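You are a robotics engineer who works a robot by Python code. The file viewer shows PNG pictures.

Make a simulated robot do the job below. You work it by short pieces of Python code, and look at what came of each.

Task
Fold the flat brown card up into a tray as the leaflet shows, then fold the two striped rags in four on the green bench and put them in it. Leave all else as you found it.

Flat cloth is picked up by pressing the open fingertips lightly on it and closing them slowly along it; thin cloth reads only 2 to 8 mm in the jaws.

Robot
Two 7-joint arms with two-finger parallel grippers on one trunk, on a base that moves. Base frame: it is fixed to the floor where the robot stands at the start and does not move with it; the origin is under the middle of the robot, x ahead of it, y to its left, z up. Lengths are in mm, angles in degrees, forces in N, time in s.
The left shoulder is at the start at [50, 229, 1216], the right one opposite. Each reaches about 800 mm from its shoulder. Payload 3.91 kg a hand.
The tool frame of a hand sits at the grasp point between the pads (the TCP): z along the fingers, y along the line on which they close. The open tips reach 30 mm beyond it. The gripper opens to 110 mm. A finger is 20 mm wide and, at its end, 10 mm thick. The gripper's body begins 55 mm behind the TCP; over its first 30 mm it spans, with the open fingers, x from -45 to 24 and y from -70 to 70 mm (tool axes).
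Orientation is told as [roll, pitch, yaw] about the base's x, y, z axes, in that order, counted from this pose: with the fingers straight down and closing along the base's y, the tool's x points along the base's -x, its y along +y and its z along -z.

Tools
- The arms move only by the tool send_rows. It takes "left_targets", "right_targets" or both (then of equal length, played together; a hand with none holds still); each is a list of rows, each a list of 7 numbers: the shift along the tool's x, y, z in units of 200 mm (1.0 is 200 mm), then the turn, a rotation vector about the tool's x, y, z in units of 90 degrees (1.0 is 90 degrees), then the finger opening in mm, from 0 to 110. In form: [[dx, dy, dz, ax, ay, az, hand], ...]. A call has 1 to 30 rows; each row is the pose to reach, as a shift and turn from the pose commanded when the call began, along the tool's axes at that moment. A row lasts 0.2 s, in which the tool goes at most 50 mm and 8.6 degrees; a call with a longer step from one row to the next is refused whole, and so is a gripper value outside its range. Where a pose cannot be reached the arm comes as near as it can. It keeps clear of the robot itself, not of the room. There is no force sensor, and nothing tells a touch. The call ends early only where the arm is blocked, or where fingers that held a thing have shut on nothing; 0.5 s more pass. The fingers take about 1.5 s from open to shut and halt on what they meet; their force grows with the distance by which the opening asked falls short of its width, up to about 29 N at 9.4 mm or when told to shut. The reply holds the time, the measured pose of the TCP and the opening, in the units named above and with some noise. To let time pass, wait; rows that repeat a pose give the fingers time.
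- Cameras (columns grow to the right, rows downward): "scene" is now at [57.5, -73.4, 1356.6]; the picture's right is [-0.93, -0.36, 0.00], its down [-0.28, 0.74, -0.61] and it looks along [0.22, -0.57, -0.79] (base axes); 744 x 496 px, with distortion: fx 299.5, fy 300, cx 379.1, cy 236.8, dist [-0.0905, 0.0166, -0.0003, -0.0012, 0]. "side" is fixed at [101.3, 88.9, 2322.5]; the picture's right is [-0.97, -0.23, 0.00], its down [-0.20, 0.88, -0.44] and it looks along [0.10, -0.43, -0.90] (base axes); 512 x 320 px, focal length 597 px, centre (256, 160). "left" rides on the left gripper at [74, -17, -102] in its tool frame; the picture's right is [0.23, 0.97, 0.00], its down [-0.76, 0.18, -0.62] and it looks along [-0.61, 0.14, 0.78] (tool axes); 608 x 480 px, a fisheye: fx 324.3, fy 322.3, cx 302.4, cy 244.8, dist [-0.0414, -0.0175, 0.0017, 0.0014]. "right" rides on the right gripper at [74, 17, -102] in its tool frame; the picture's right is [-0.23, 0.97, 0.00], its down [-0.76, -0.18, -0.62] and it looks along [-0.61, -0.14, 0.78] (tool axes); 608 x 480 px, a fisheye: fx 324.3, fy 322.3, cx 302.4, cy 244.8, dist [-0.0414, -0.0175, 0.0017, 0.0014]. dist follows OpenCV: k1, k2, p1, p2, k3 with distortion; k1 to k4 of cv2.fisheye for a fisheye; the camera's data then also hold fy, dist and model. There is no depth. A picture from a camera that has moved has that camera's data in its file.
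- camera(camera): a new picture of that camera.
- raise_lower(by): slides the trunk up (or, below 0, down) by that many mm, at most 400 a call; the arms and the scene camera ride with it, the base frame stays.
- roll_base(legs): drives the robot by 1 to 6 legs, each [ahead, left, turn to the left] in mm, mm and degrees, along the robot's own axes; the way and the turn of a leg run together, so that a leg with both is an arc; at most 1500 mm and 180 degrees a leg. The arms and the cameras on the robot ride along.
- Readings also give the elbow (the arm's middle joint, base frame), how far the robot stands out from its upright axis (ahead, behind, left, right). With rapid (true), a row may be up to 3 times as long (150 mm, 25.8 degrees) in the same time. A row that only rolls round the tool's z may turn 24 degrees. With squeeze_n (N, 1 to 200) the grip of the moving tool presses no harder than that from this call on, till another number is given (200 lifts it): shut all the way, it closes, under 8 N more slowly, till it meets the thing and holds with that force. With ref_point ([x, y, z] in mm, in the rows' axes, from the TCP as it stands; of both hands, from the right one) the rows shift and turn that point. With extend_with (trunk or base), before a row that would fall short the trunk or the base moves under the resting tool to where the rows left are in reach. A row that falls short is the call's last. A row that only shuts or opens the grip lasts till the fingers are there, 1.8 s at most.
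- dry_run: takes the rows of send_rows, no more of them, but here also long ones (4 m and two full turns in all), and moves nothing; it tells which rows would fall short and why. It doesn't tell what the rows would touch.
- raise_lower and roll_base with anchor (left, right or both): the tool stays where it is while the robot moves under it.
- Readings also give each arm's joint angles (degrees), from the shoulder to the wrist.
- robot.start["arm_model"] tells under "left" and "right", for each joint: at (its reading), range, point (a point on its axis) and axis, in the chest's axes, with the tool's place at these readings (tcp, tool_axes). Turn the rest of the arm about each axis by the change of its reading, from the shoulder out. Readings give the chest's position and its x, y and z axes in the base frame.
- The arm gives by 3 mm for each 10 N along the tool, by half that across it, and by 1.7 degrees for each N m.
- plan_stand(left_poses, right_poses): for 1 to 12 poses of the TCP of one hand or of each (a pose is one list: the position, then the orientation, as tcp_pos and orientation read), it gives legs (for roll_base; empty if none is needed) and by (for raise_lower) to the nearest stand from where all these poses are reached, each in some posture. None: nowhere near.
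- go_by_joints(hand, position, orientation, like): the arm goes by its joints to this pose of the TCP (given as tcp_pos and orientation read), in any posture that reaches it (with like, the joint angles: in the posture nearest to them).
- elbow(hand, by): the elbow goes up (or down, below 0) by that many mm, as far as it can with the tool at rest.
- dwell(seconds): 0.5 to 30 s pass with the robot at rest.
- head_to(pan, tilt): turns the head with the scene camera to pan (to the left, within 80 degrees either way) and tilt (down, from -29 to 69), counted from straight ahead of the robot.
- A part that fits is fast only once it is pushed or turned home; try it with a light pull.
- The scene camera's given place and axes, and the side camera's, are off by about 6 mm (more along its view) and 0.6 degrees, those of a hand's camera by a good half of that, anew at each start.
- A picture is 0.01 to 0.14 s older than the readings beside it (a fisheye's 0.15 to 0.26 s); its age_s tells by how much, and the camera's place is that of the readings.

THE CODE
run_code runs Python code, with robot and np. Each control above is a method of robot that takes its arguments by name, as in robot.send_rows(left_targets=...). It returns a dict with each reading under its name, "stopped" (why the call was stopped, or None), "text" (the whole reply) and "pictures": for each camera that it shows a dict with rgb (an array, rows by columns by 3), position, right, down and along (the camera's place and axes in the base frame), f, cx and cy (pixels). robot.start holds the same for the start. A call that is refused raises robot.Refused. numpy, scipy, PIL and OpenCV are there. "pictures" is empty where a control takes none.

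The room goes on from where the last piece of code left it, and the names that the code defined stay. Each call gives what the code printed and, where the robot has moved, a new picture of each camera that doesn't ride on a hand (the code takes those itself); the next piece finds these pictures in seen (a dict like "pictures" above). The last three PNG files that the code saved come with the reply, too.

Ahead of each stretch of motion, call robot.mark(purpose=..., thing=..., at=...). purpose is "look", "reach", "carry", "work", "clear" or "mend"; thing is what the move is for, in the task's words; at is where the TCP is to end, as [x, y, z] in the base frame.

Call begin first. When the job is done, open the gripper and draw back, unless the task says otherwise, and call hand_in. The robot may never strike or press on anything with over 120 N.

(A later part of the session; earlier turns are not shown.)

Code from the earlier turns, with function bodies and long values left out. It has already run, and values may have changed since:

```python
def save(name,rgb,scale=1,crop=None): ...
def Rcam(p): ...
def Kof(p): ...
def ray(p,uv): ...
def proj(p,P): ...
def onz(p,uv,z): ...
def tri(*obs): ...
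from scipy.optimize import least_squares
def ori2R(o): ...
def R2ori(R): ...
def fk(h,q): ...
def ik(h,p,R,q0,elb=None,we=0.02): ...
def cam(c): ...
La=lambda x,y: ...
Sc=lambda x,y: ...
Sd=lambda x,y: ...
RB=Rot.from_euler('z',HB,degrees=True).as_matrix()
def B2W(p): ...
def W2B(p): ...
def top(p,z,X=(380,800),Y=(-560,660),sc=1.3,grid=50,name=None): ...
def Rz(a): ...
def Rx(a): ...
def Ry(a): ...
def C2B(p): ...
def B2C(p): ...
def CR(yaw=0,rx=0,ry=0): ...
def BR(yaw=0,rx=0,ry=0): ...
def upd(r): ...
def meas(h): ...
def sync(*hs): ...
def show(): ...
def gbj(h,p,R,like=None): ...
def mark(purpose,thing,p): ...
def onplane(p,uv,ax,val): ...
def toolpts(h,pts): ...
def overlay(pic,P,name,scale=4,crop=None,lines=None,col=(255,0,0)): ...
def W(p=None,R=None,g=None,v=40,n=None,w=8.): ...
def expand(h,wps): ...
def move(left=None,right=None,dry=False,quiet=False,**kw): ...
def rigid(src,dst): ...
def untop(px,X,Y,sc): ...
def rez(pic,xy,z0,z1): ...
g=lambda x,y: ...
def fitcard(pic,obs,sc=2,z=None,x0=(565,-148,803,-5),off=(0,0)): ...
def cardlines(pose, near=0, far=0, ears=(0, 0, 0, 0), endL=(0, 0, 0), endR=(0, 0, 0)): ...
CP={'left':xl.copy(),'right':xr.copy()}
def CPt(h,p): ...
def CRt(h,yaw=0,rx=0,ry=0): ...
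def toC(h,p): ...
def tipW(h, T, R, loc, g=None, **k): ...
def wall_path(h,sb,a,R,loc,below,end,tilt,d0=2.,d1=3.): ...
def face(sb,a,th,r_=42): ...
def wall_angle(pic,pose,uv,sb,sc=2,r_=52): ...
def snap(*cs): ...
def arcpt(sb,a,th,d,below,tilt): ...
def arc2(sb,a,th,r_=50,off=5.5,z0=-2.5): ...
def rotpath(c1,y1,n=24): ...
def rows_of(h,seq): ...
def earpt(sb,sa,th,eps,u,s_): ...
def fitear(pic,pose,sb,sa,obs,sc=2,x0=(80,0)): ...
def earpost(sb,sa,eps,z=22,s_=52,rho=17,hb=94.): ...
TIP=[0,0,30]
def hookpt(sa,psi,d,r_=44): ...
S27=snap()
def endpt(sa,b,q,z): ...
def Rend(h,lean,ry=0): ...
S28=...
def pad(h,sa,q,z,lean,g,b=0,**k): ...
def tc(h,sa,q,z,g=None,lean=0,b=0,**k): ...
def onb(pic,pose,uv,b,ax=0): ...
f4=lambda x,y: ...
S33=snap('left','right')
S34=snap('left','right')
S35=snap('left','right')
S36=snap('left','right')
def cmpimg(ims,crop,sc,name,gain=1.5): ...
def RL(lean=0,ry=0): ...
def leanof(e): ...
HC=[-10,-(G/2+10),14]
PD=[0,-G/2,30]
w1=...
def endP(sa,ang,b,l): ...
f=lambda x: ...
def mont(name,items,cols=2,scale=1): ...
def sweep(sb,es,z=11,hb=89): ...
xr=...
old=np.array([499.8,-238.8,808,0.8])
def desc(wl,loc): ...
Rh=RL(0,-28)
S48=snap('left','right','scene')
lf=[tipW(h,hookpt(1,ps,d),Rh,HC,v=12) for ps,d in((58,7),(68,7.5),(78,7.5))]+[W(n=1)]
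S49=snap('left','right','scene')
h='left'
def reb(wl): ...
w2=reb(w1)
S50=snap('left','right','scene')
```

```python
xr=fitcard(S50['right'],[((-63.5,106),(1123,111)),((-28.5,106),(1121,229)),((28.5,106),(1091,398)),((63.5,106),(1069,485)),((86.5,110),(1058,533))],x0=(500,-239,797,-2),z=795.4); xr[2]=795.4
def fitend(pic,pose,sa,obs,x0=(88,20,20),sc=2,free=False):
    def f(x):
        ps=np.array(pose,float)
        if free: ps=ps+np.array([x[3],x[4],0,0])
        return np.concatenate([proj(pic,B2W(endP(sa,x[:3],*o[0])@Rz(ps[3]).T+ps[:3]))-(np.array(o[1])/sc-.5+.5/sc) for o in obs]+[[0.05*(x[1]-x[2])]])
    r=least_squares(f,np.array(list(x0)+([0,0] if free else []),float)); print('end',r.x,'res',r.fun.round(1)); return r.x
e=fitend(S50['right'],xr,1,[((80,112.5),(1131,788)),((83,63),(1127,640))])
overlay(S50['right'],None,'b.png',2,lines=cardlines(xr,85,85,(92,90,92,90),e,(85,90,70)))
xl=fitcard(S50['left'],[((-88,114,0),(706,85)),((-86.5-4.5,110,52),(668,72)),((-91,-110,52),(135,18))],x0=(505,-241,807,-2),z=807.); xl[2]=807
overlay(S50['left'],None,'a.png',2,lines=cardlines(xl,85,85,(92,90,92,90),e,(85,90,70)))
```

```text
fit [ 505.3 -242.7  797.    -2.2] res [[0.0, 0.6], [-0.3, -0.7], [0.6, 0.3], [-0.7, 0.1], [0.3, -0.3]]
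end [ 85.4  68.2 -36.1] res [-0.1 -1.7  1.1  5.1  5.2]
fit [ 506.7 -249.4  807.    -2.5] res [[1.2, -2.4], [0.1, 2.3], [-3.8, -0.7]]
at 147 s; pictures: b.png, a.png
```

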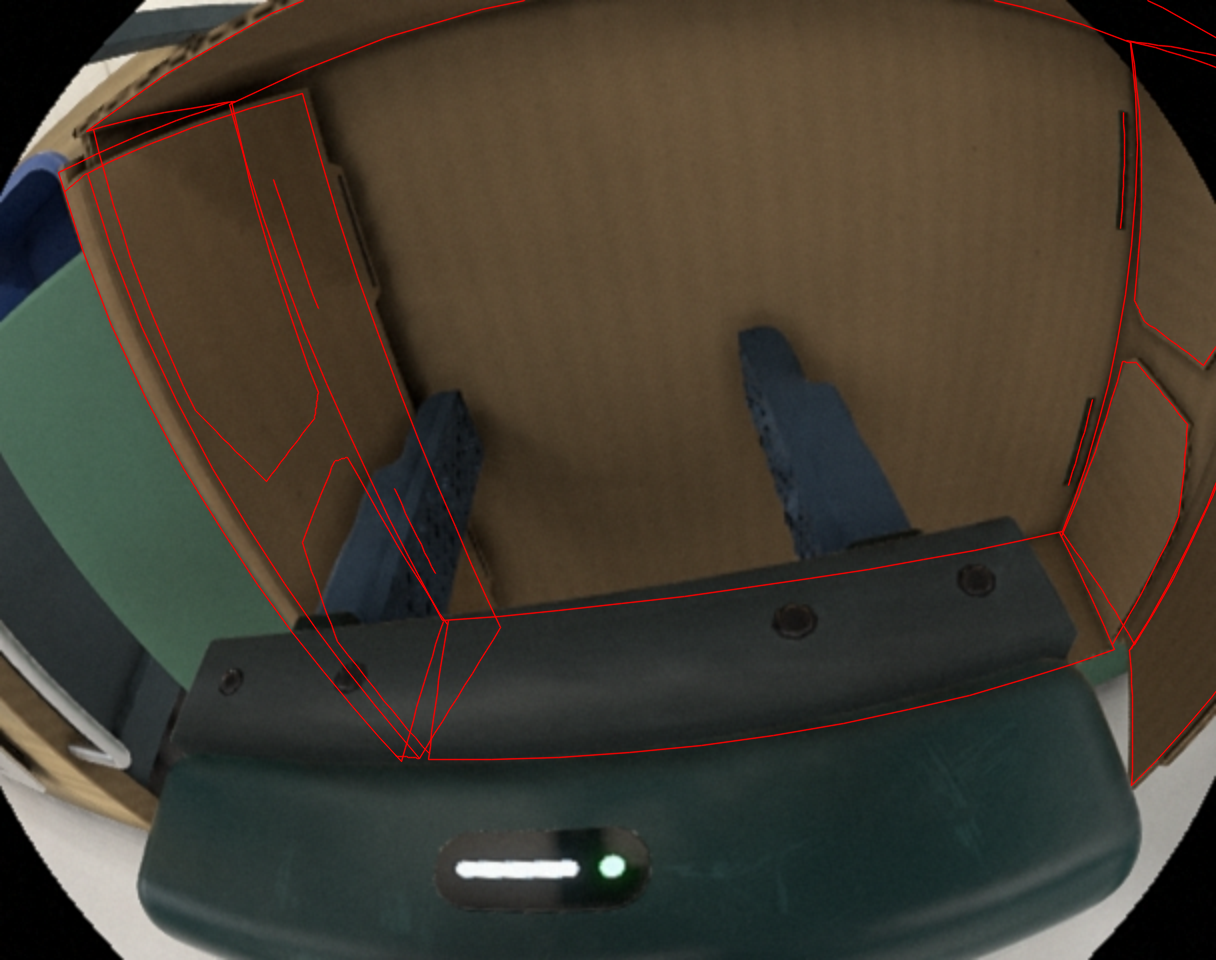

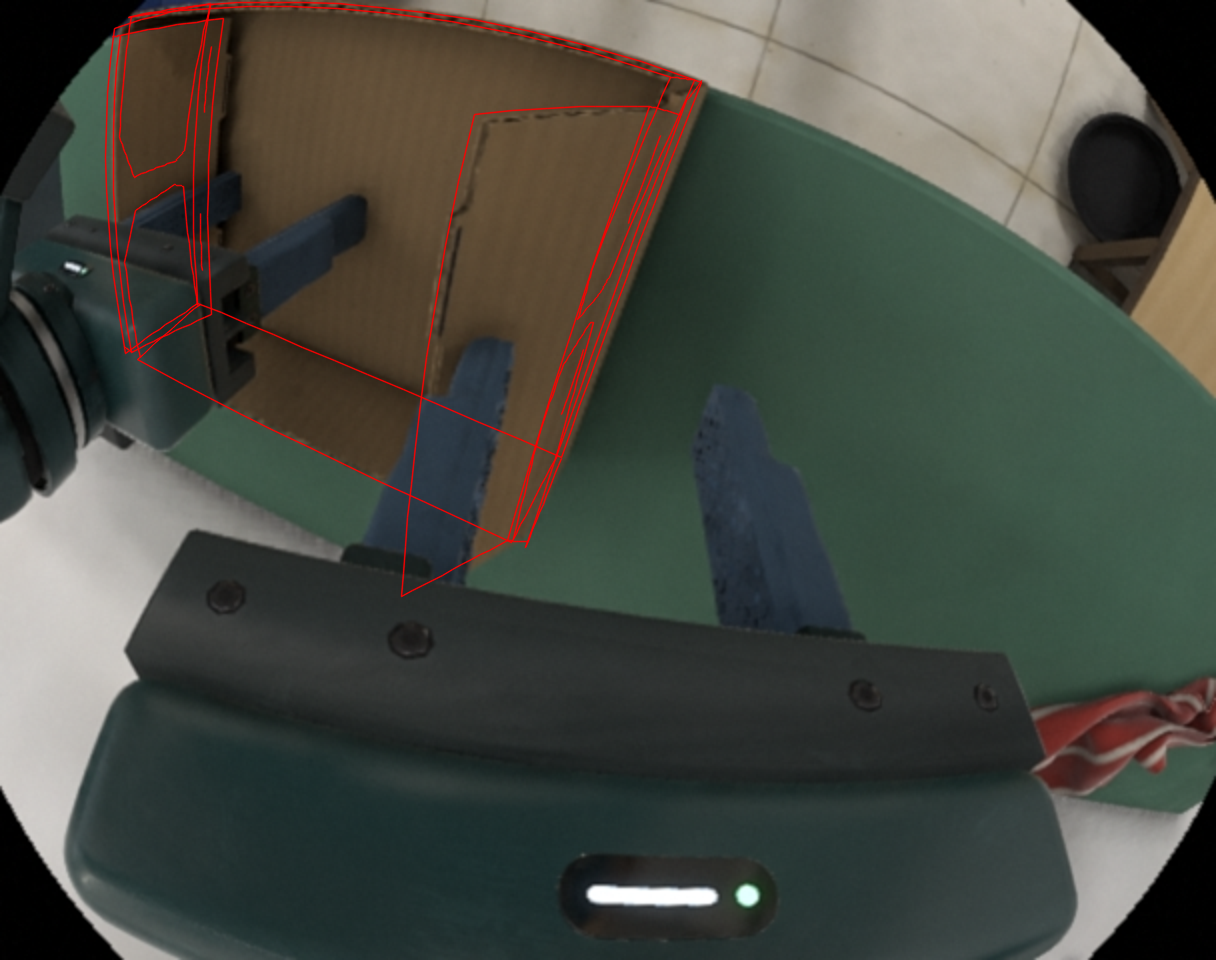

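```python
def tcp_from(pic,h):
    sg=1 if h=='left' else -1
    Ct=np.array([[0.23*sg,0.97,0],[-0.76,0.18*sg,-0.62],[-0.61,0.14*sg,0.78]]).T
    U,_,Vt=np.linalg.svd(Ct); Ct=U@Vt
    R=RB.T@Rcam(pic)@Ct.T; p=W2B(pic['position'])-R@np.array([74,-17*sg,-102]); return p,R
cp=np.array([496.6,-237.2,800,1.2])
for n in range(27,37):
    p,R=tcp_from(globals()['S%d'%n]['right'],'right'); t=(p+R@TIP-cp[:3])@Rz(cp[3]); print(n,'tip centre b,q,z',round(t[0],1),round(t[1]+112,1),round(t[2],1),R2ori(R).round(1))
mont('a.png',[globals()['S%d'%n]['right']['rgb'] for n in (28,29,30,31,32,33)],3,1)
mont('b.png',[globals()['S%d'%n]['left']['rgb'] for n in (28,29,30,31,32,33)],3,1)
```

```text
27 tip centre b,q,z -86.8 -42.3 16.5 [ -0.4 -27.7   1.7]
28 tip centre b,q,z 0.8 15.6 53.4 [15.3 -0.2  1.3]
29 tip centre b,q,z 0.9 10.2 56.5 [15.7 -0.2  1.5]
30 tip centre b,q,z 1.1 12.1 40.5 [ 0.1 -0.1  1.4]
31 tip centre b,q,z 1.5 5.7 30.9 [ 0.2 -0.4  1.2]
32 tip centre b,q,z 1.5 4.6 31.2 [ 0.7 -0.3  1.2]
33 tip centre b,q,z 2.2 11.4 8.1 [-0.3 -0.2  1.4]
34 tip centre b,q,z 1.9 1.4 9.0 [-0.3 -0.1  1.2]
35 tip centre b,q,z 1.2 5.5 8.1 [-0.   0.   1.2]
36 tip centre b,q,z 1.4 25.4 52.1 [-0.5 -0.3  1.2]
at 147 s; pictures: a.png, b.png
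```

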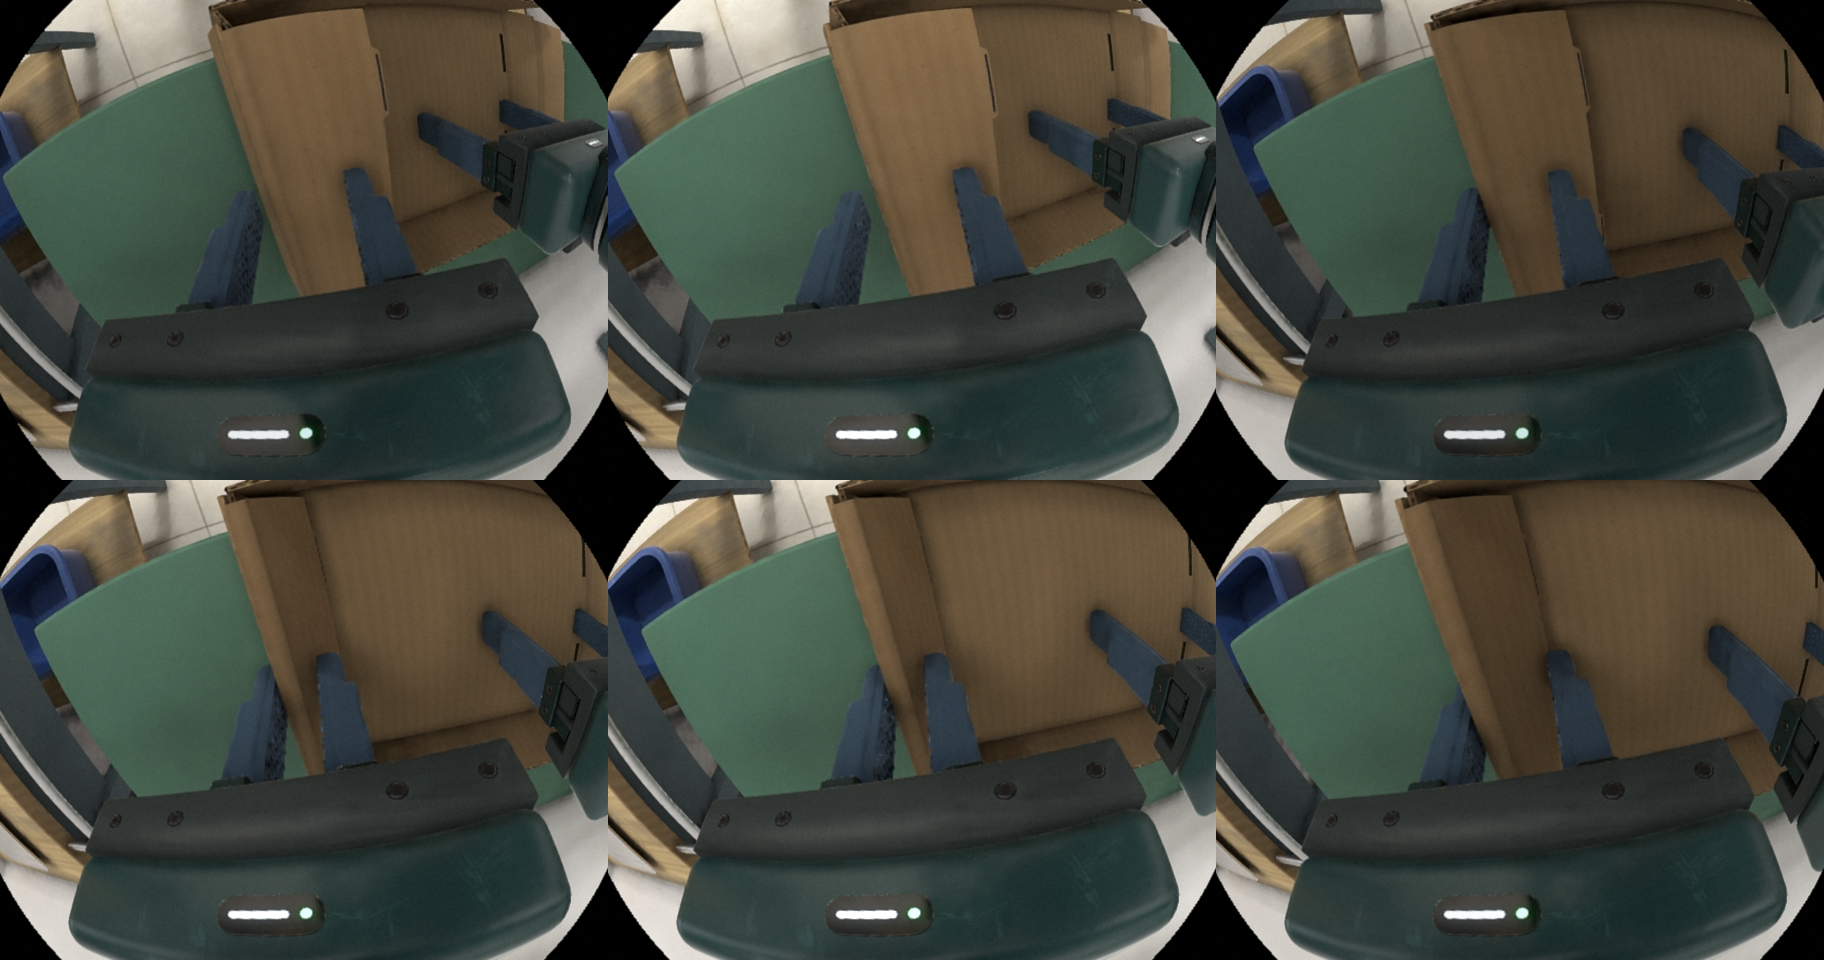

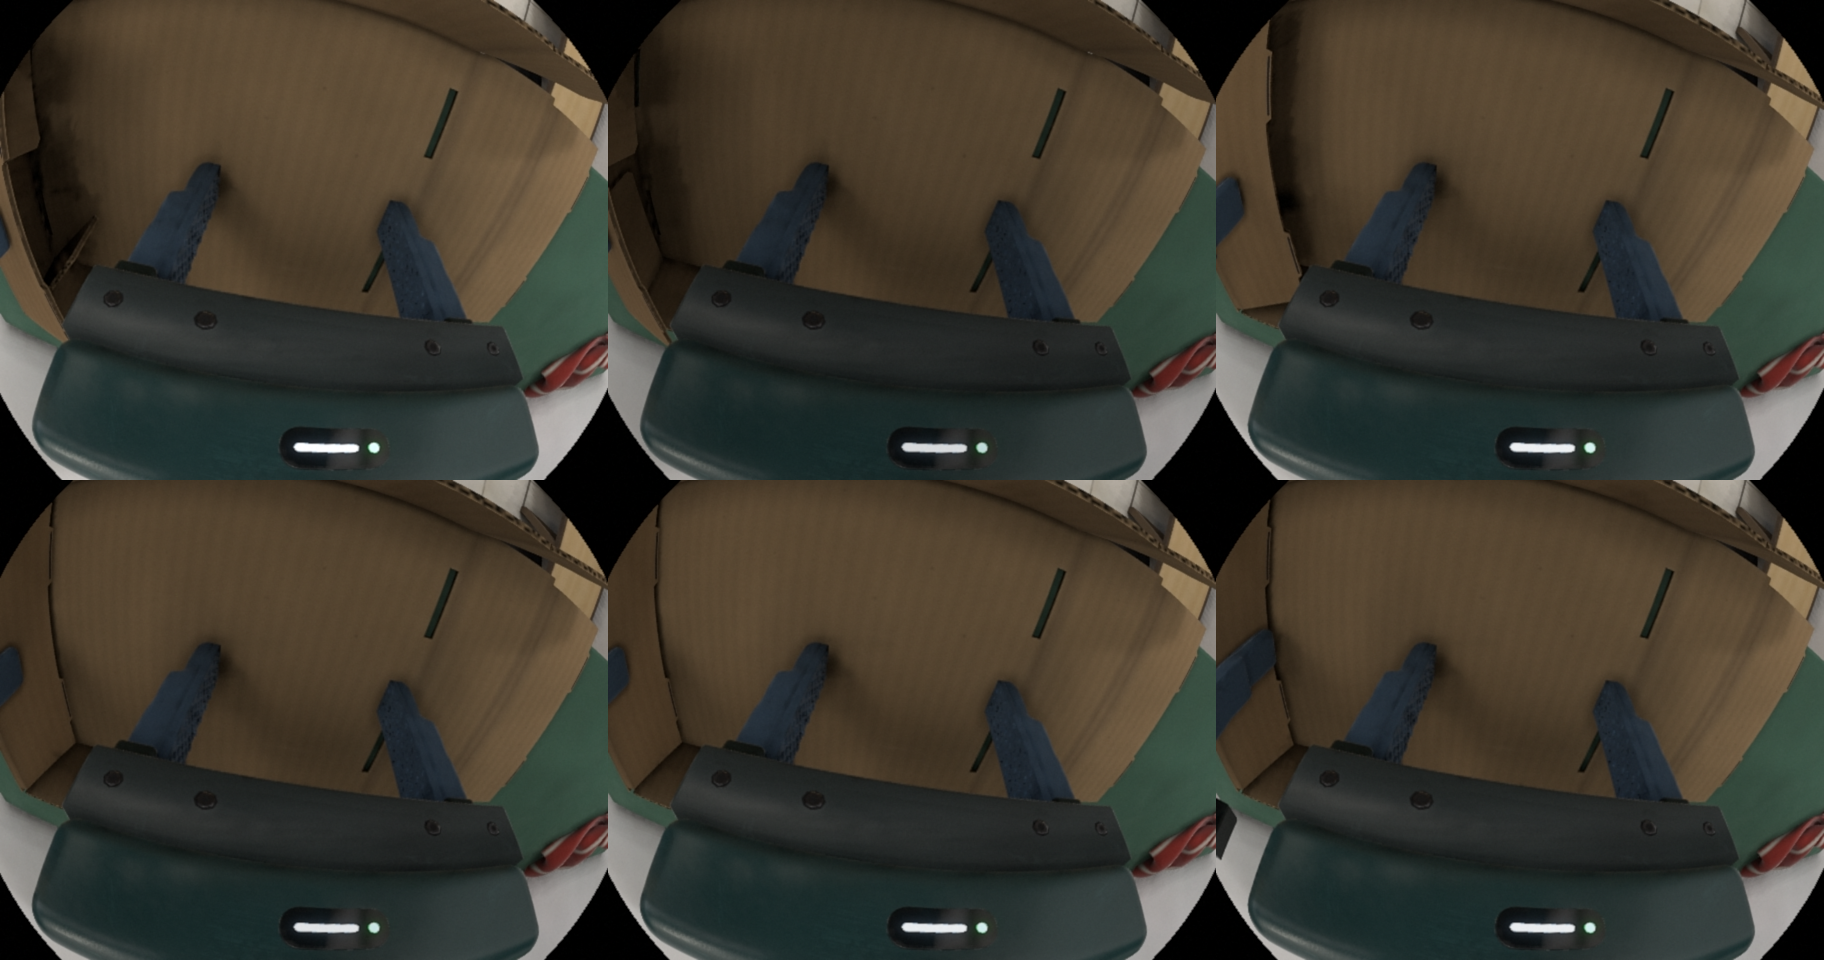

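```python
h='left'
CP['left']=np.array([509.5,-244,807.5,-2.3]); CP['right']=np.array([505.4,-240.5,800.8,-2.1])
wp=[tipW(h,endpt(1,-19,25,81),RL(15,-4),PD,46,v=14),pad(h,1,31,70,15,46,b=-17,v=14),pad(h,1,33,60,14,46,b=-16,v=12),W(n=1)]
move(left=wp)
S51=snap('left','right')
save('a.png',S51['left']['rgb'],2); overlay(S51['right'],None,'b.png',2,lines=cardlines(xr,85,85,(92,90,92,90),(87,45,45),(85,90,70)))
```

```text
l B [ 498.1 -136.1  893.2] err [ 0.2 -1.3  2.2] rot [-0.6  0.  -0.3] ori [-14.6   0.   -2.6] g 46.3 elb [ 375.  180. 1133.] q [ 74.  41. -94. 107.  81. -67.  64.]
r B [ 509.9 -285.7  831.2] err [ 6.7  1.8 11.2] rot [-0.3 -0.9 -0.1] ori [-0.3 -0.9  1.1] g 65.8 elb [ 381. -557. 1036.] q [ 55.  21. -79.  92.  57. -89.  67.]
t 148.2 stopped None chest [  84.9 -235.6 1201.3]
at 148 s; pictures: scene, side, a.png, b.png
```

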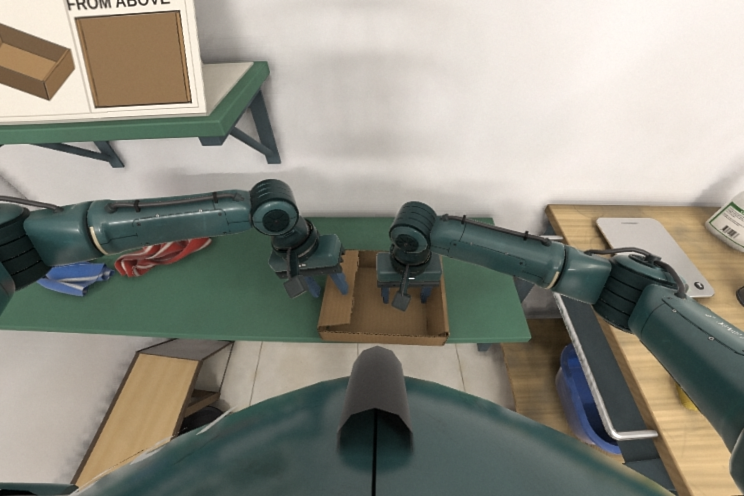

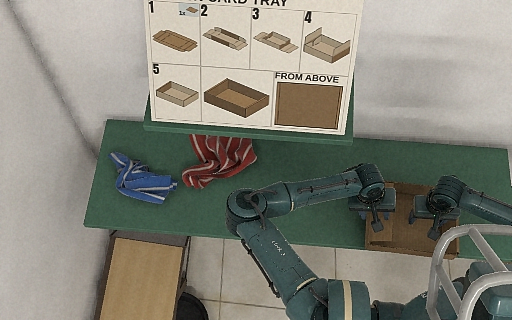

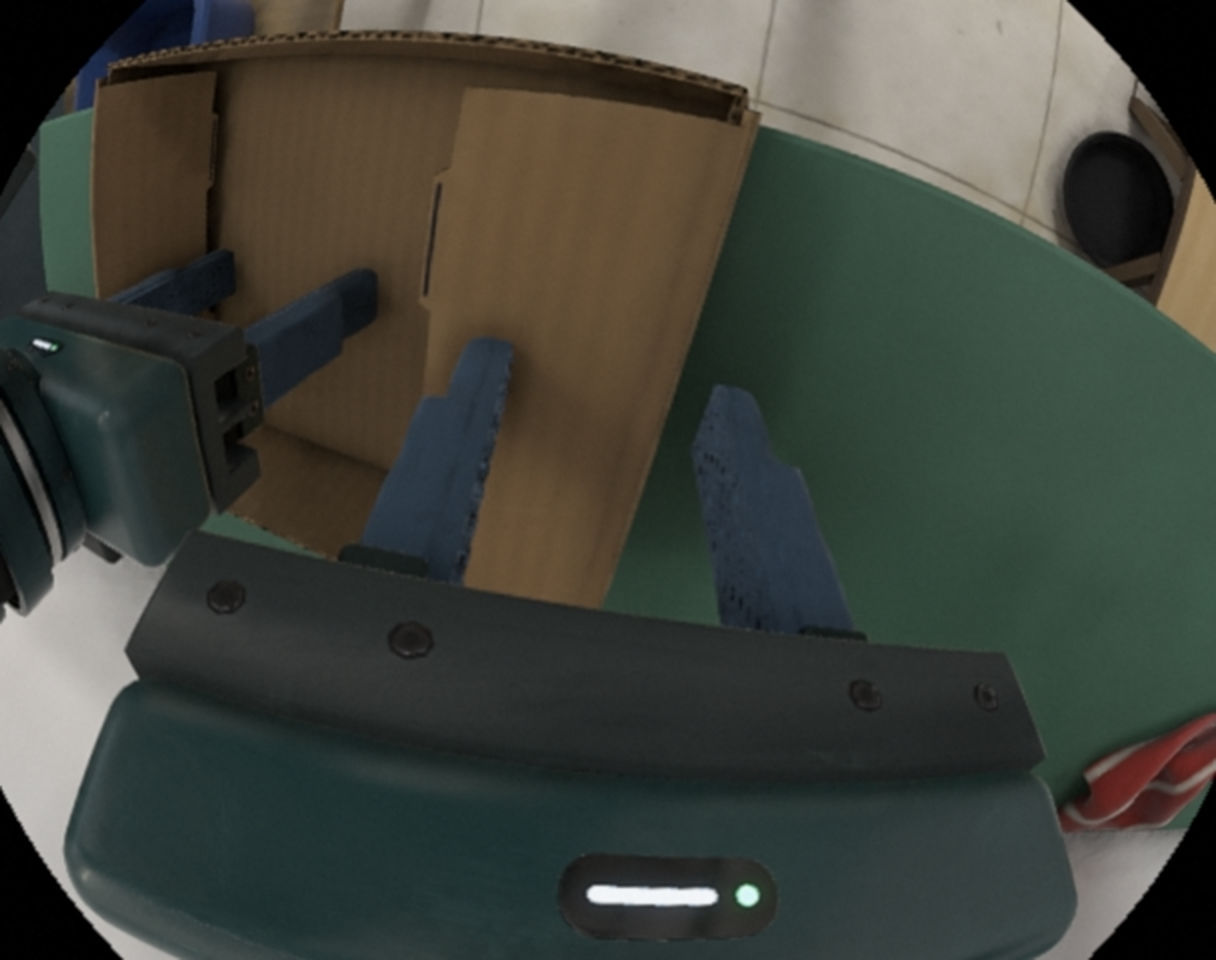

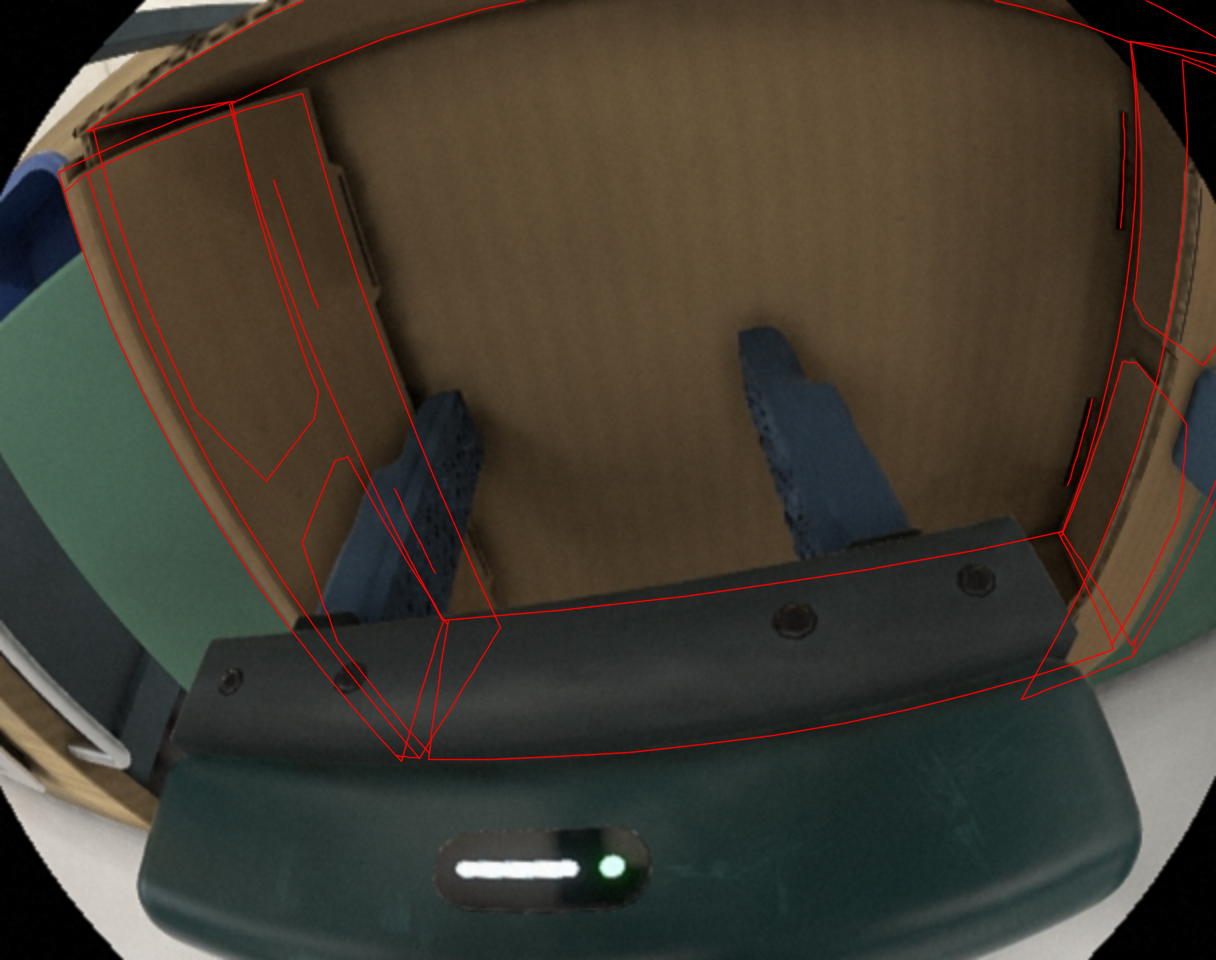

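```python
h='left'
CP['left'][1]=-242.8
wp=[pad(h,1,32,52,9,43,b=-15,v=10),pad(h,1,30.5,45,4,38,b=-14,v=10),pad(h,1,28.5,38,0,33,b=-14,v=10),W(n=1)]
move(left=wp)
S52=snap('left','right')
save('a.png',S52['left']['rgb'],2); overlay(S52['right'],None,'b.png',2,lines=cardlines(xr,85,85,(92,90,92,90),(87,65,65),(85,90,70)))
```

```text
l B [ 500.  -143.2  879.1] err [ 0.5 -0.9  3.6] rot [-0.4  0.1 -0.2] ori [-0.4  0.1 -2.5] g 32.5 elb [ 405.  135. 1135.] q [ 77.  31. -98. 103.  76. -78.  72.]
r B [ 509.8 -285.7  831.2] err [ 6.6  1.8 11.2] rot [-0.3 -0.9 -0.1] ori [-0.3 -0.9  1.1] g 65.8 elb [ 381. -557. 1036.] q [ 55.  21. -79.  92.  57. -89.  67.]
t 149.5 stopped None chest [  84.8 -235.5 1201.3]
at 149 s; pictures: scene, side, a.png, b.png
```

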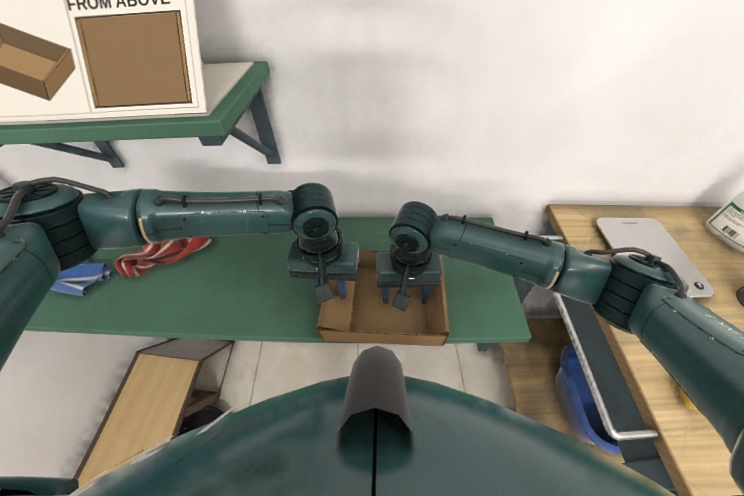

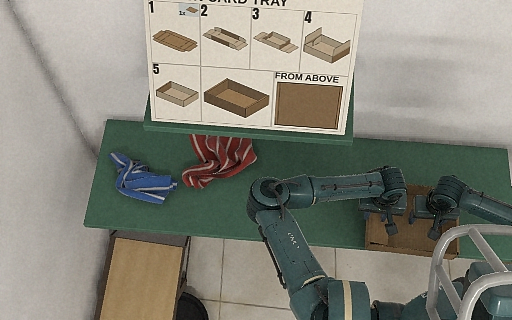

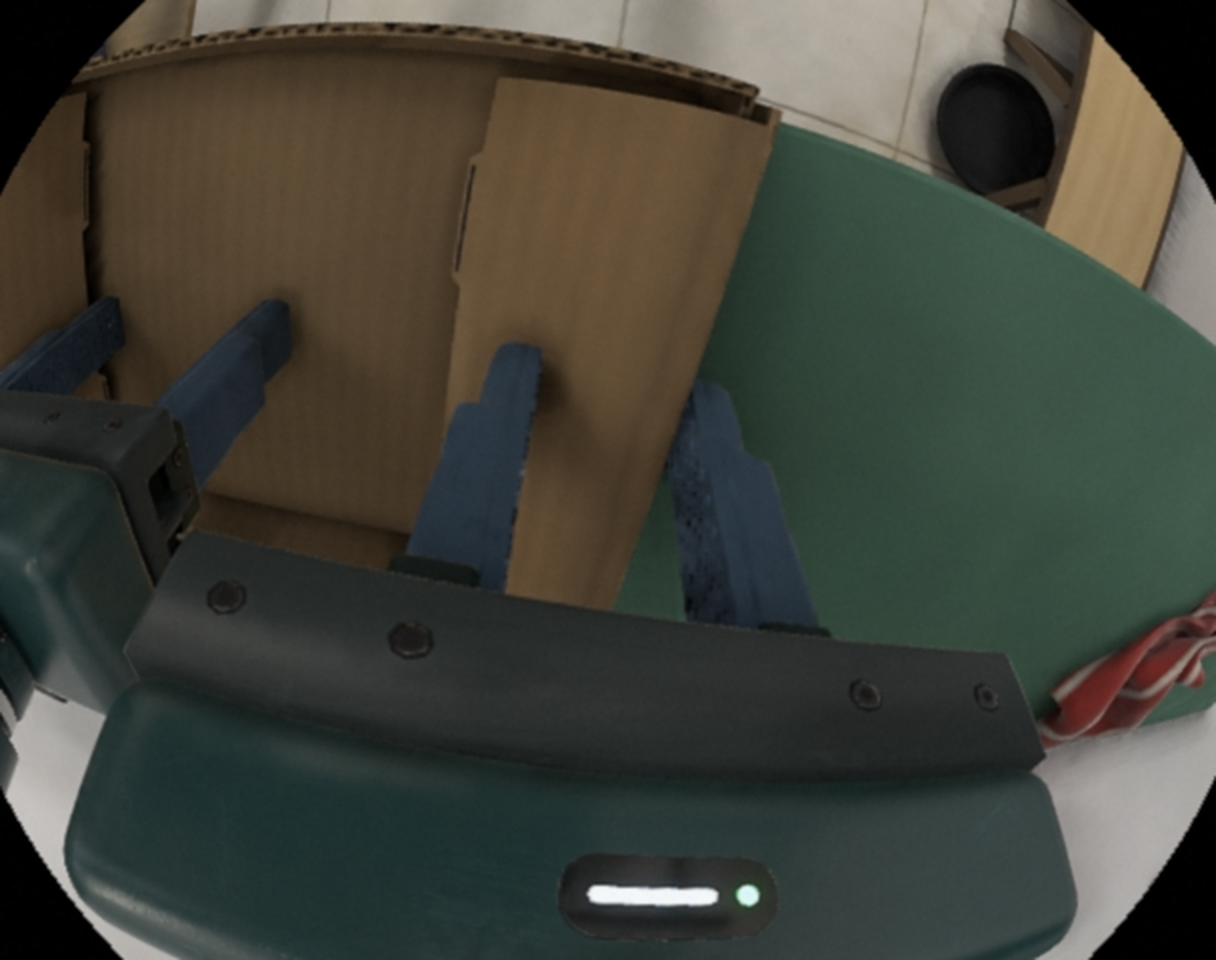

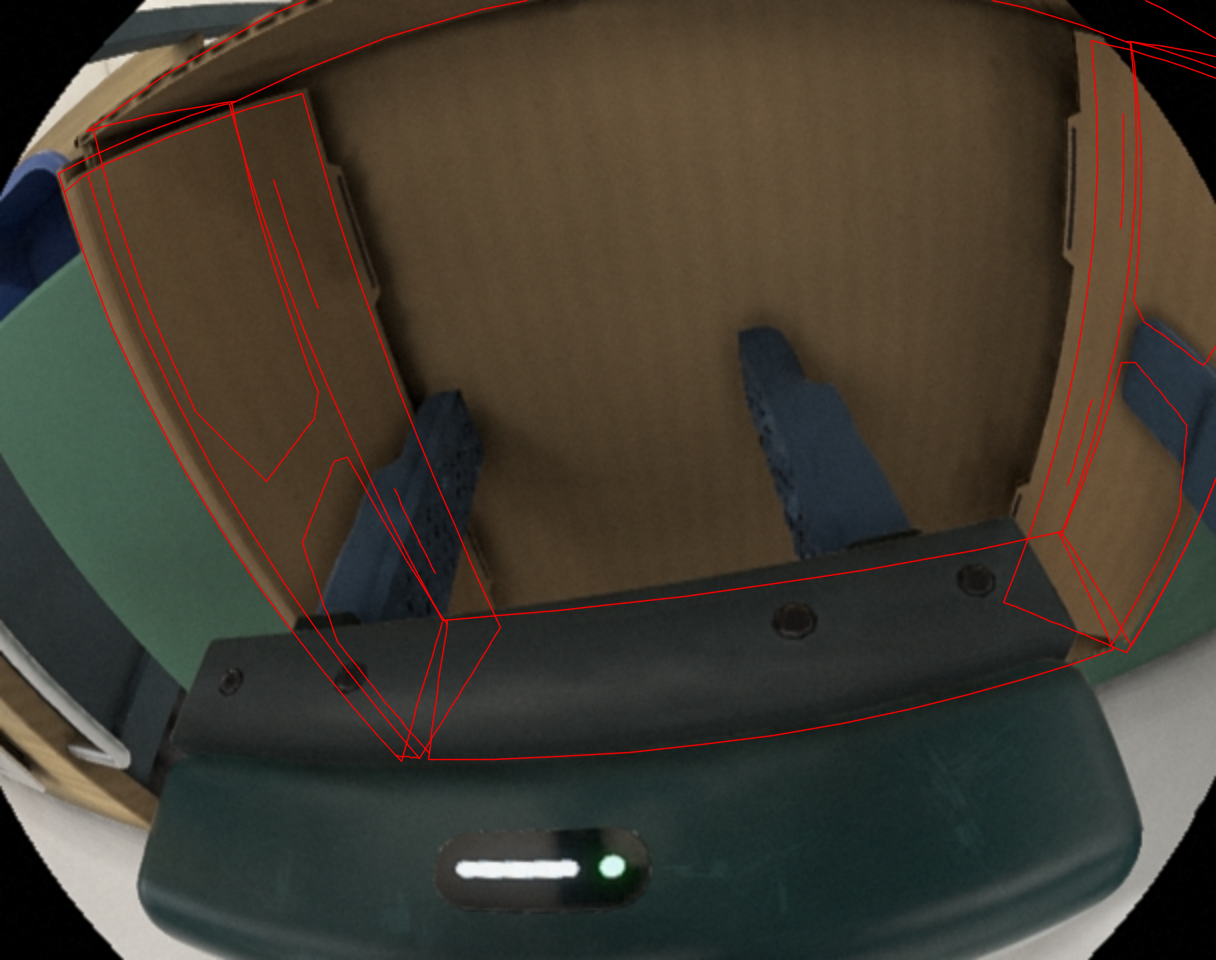

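```python
h='left'
wp=[pad(h,1,26,30,0,30,b=-14,v=9),pad(h,1,24.5,21,0,28,b=-14,v=9),pad(h,1,24.5,8,0,28,b=-14,v=7),W(n=1)]
move(left=wp)
S53=snap('left','right')
save('a.png',S53['left']['rgb'],2); overlay(S53['right'],None,'b.png',2,lines=cardlines(xr,85,85,(92,90,92,90),(88,80,80),(85,90,70)))
```

```text
l B [ 501.  -142.1  847.9] err [ 1.4 -1.3  2.4] rot [-0.2 -0.2 -0.2] ori [-0.2 -0.2 -2.5] g 28.9 elb [ 405.  130. 1123.] q [  74.   30. -101.  100.   73.  -74.   72.]
r B [ 509.7 -285.7  831.2] err [ 6.5  1.8 11.2] rot [-0.3 -0.9 -0.1] ori [-0.3 -0.9  1.1] g 65.5 elb [ 381. -557. 1036.] q [ 55.  21. -79.  92.  57. -89.  67.]
t 151.1 stopped None chest [  85.  -235.5 1201.1]
at 151 s; pictures: scene, side, a.png, b.png
```

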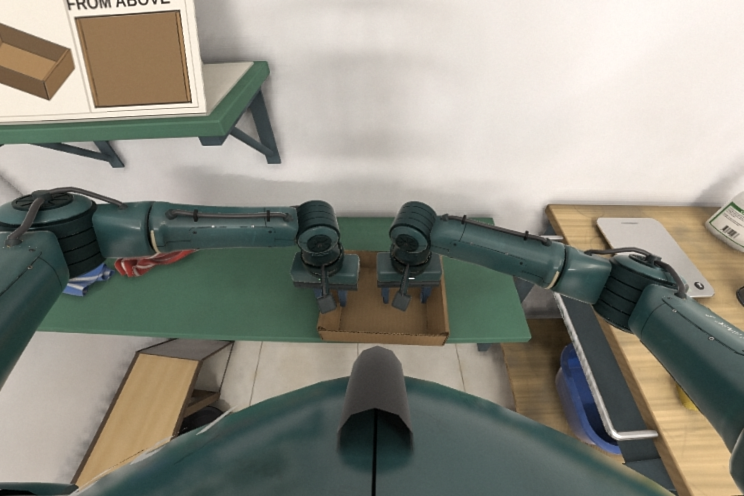

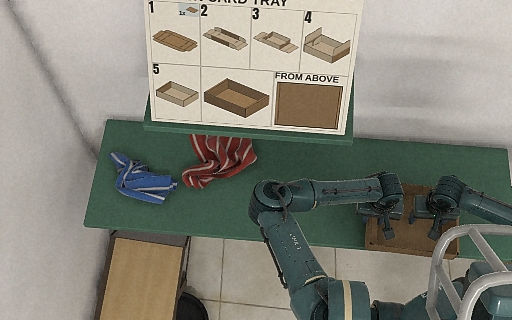

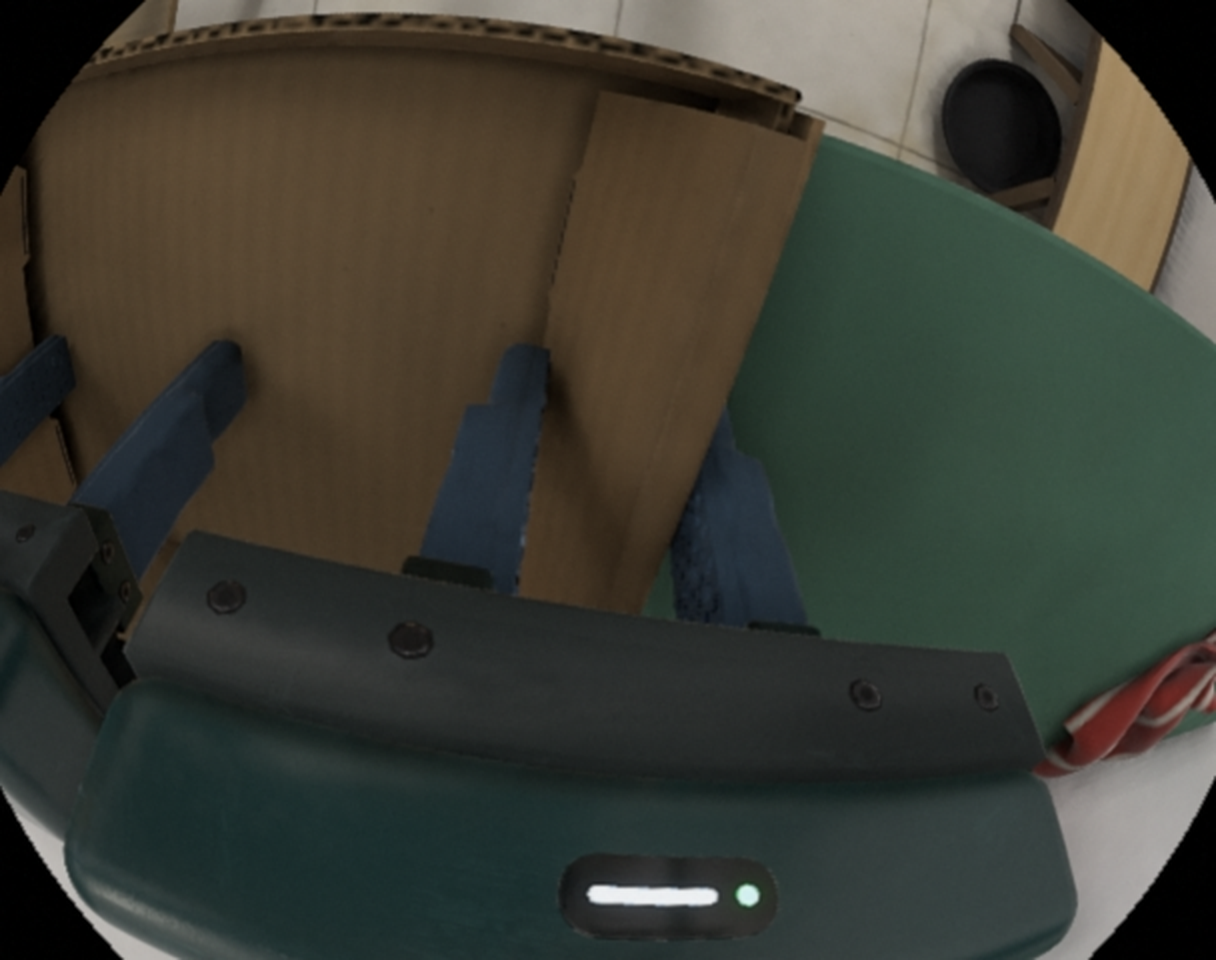

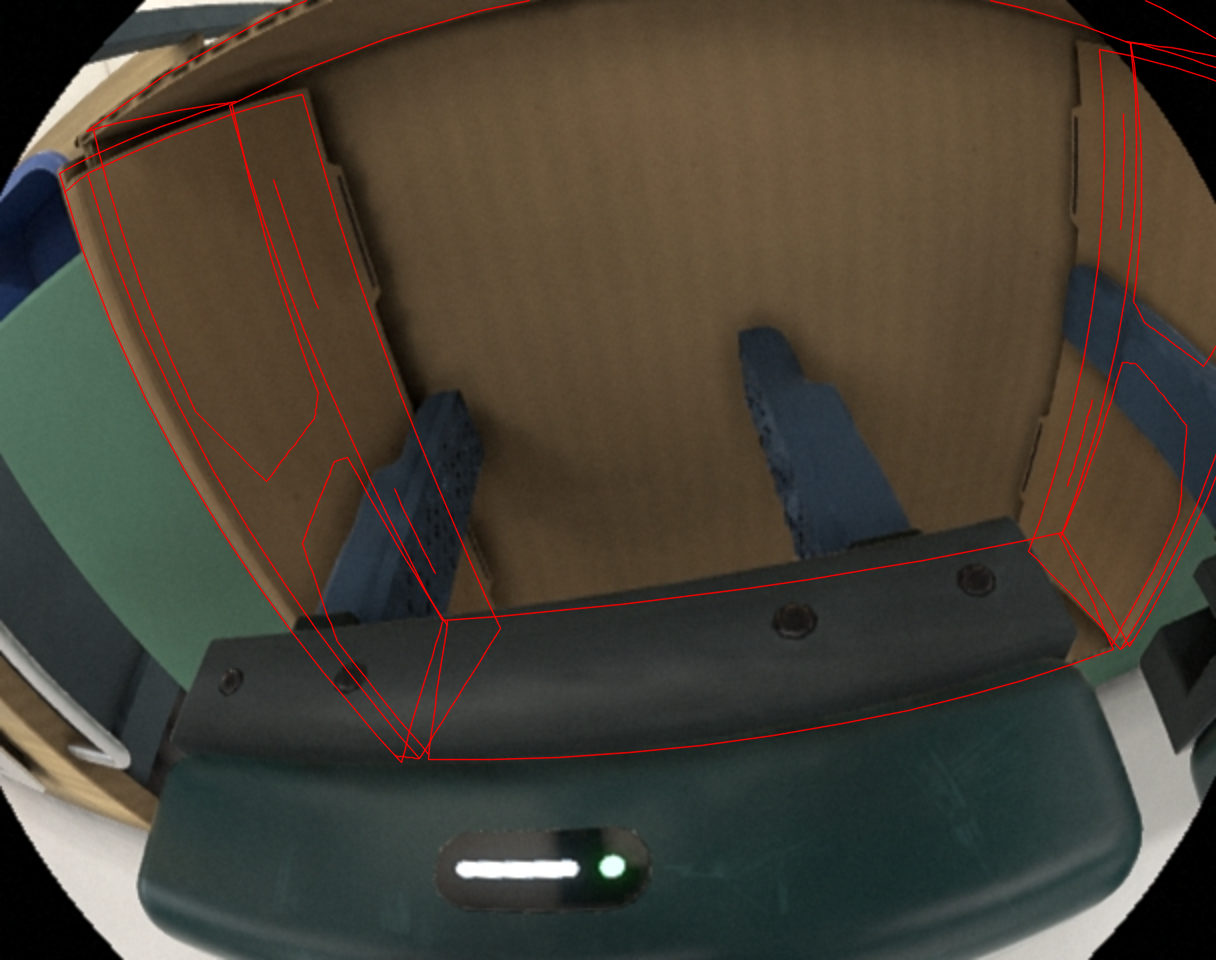

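```python
h='left'
wp=[tc(h,1,8.5,9.5,21,b=-14),tc(h,1,5.5,9.5,13,b=-14),tc(h,1,2.5,9.5,0,b=-14),W(n=3)]
mark('work','brown card: press the left inner wall against the ears',wp[2]['p'])
move(left=wp)
S54=snap('left','right')
save('a.png',S54['left']['rgb'],2); overlay(S54['right'],None,'b.png',2,lines=cardlines(xr,85,85,(92,90,92,90),(90,90,90),(85,90,70))[:5])
```

```text
l B [ 501.1 -133.4  849.9] err [ 1.2 -0.6  2.9] rot [-0.1 -0.2  0.1] ori [-0.1 -0.2 -2.2] g 8.6 elb [ 401.  137. 1124.] q [  74.   31. -101.  101.   73.  -74.   71.]
r B [ 509.6 -285.7  831.1] err [ 6.4  1.8 11.1] rot [-0.3 -0.8 -0. ] ori [-0.3 -0.8  1.2] g 65.8 elb [ 381. -557. 1036.] q [ 55.  21. -79.  92.  57. -89.  67.]
t 152.9 stopped None chest [  84.9 -235.4 1201.2]
at 153 s; pictures: scene, side, a.png, b.png
```

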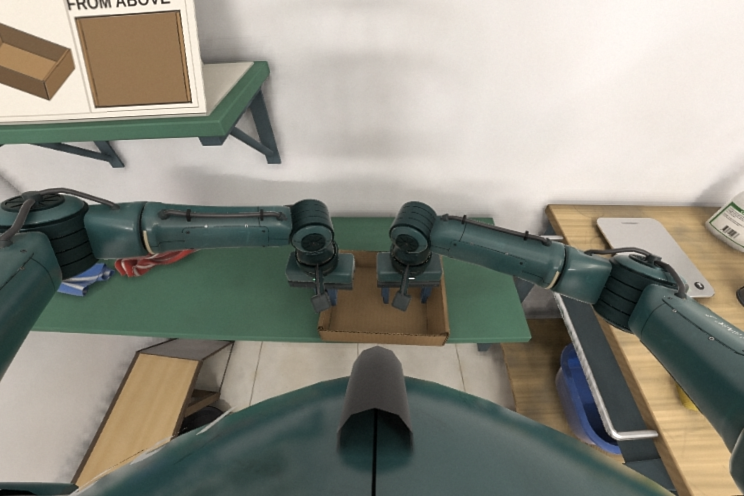

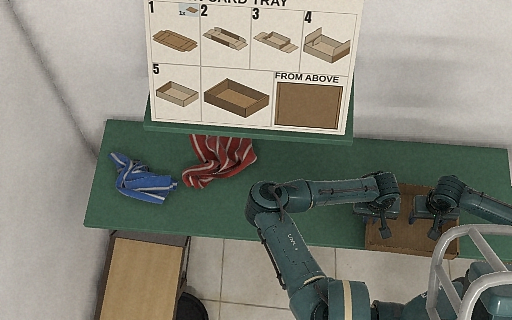

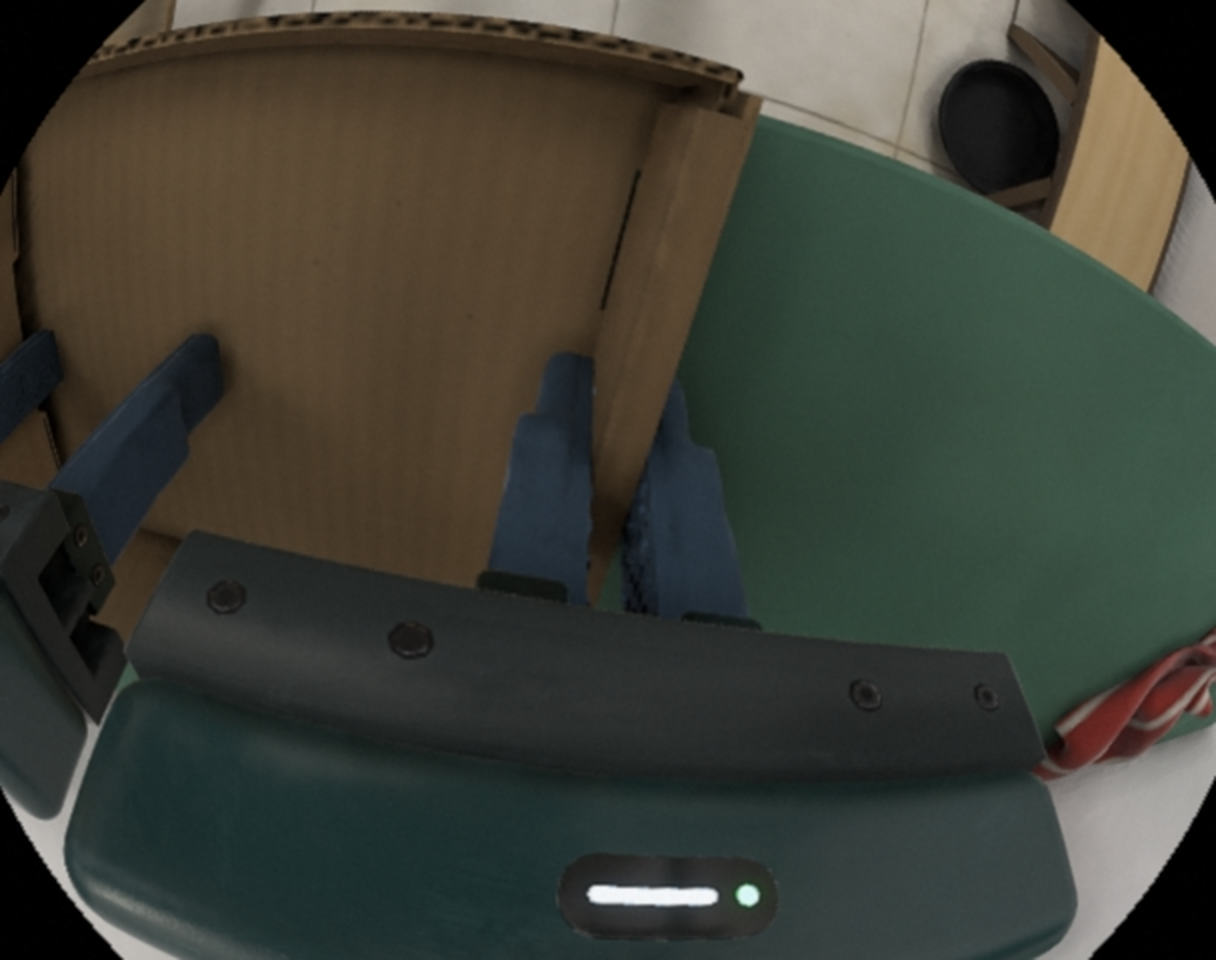

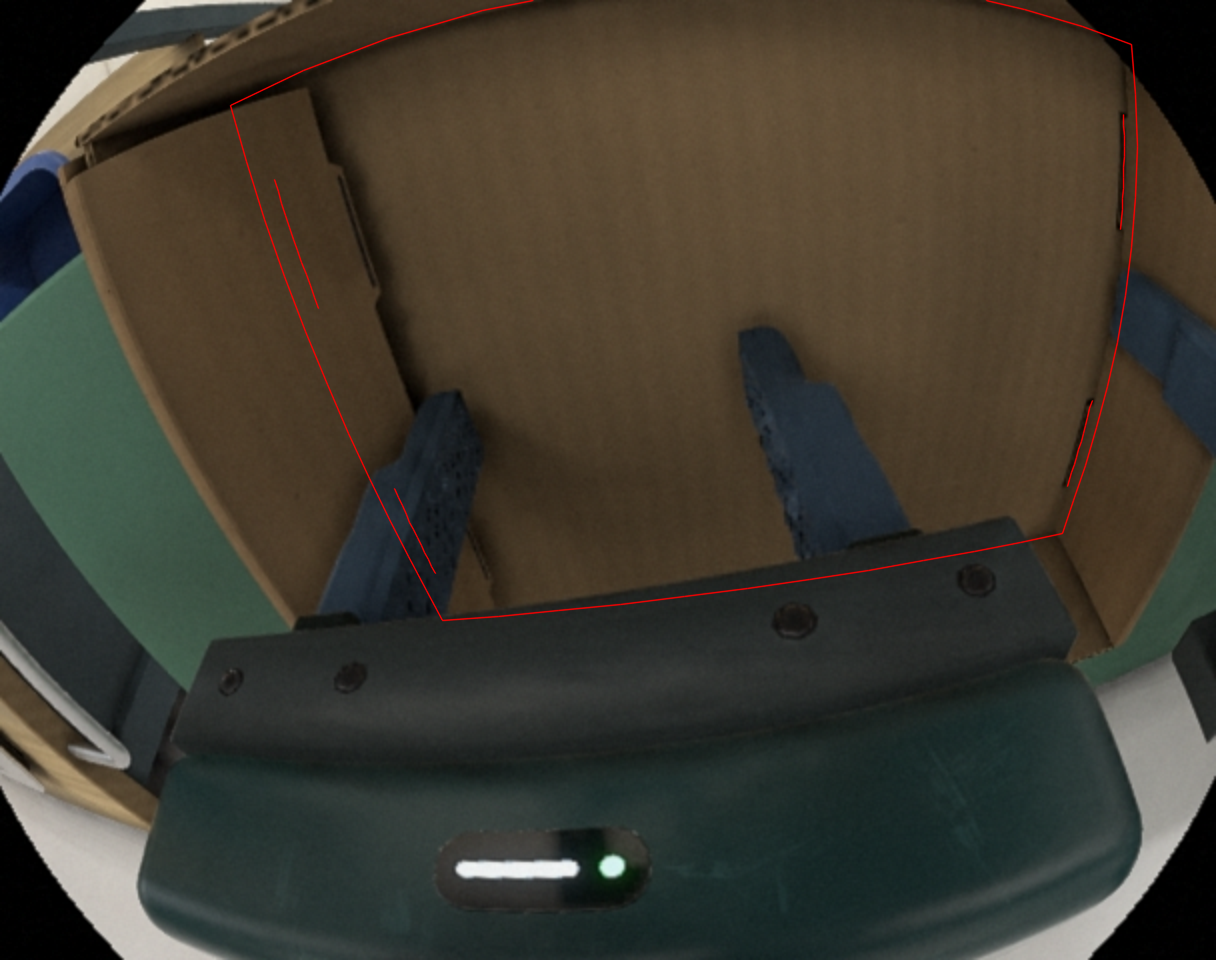

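```python
def gam(rgb,g=0.6): return (255*(np.asarray(rgb)/255.)**g).astype(np.uint8)
save('a.png',np.hstack([gam(S['right']['rgb'])[20:290,480:608] for S in (S53,S54)]),4.5)
save('b.png',gam(S54['left']['rgb']),6,(260,20,400,200))
save('c.png',np.hstack([gam(S['left']['rgb'])[0:300,0:100] for S in (S33,S34,S35,S36)]),4)
```

```text
at 153 s; pictures: a.png, b.png, c.png
```

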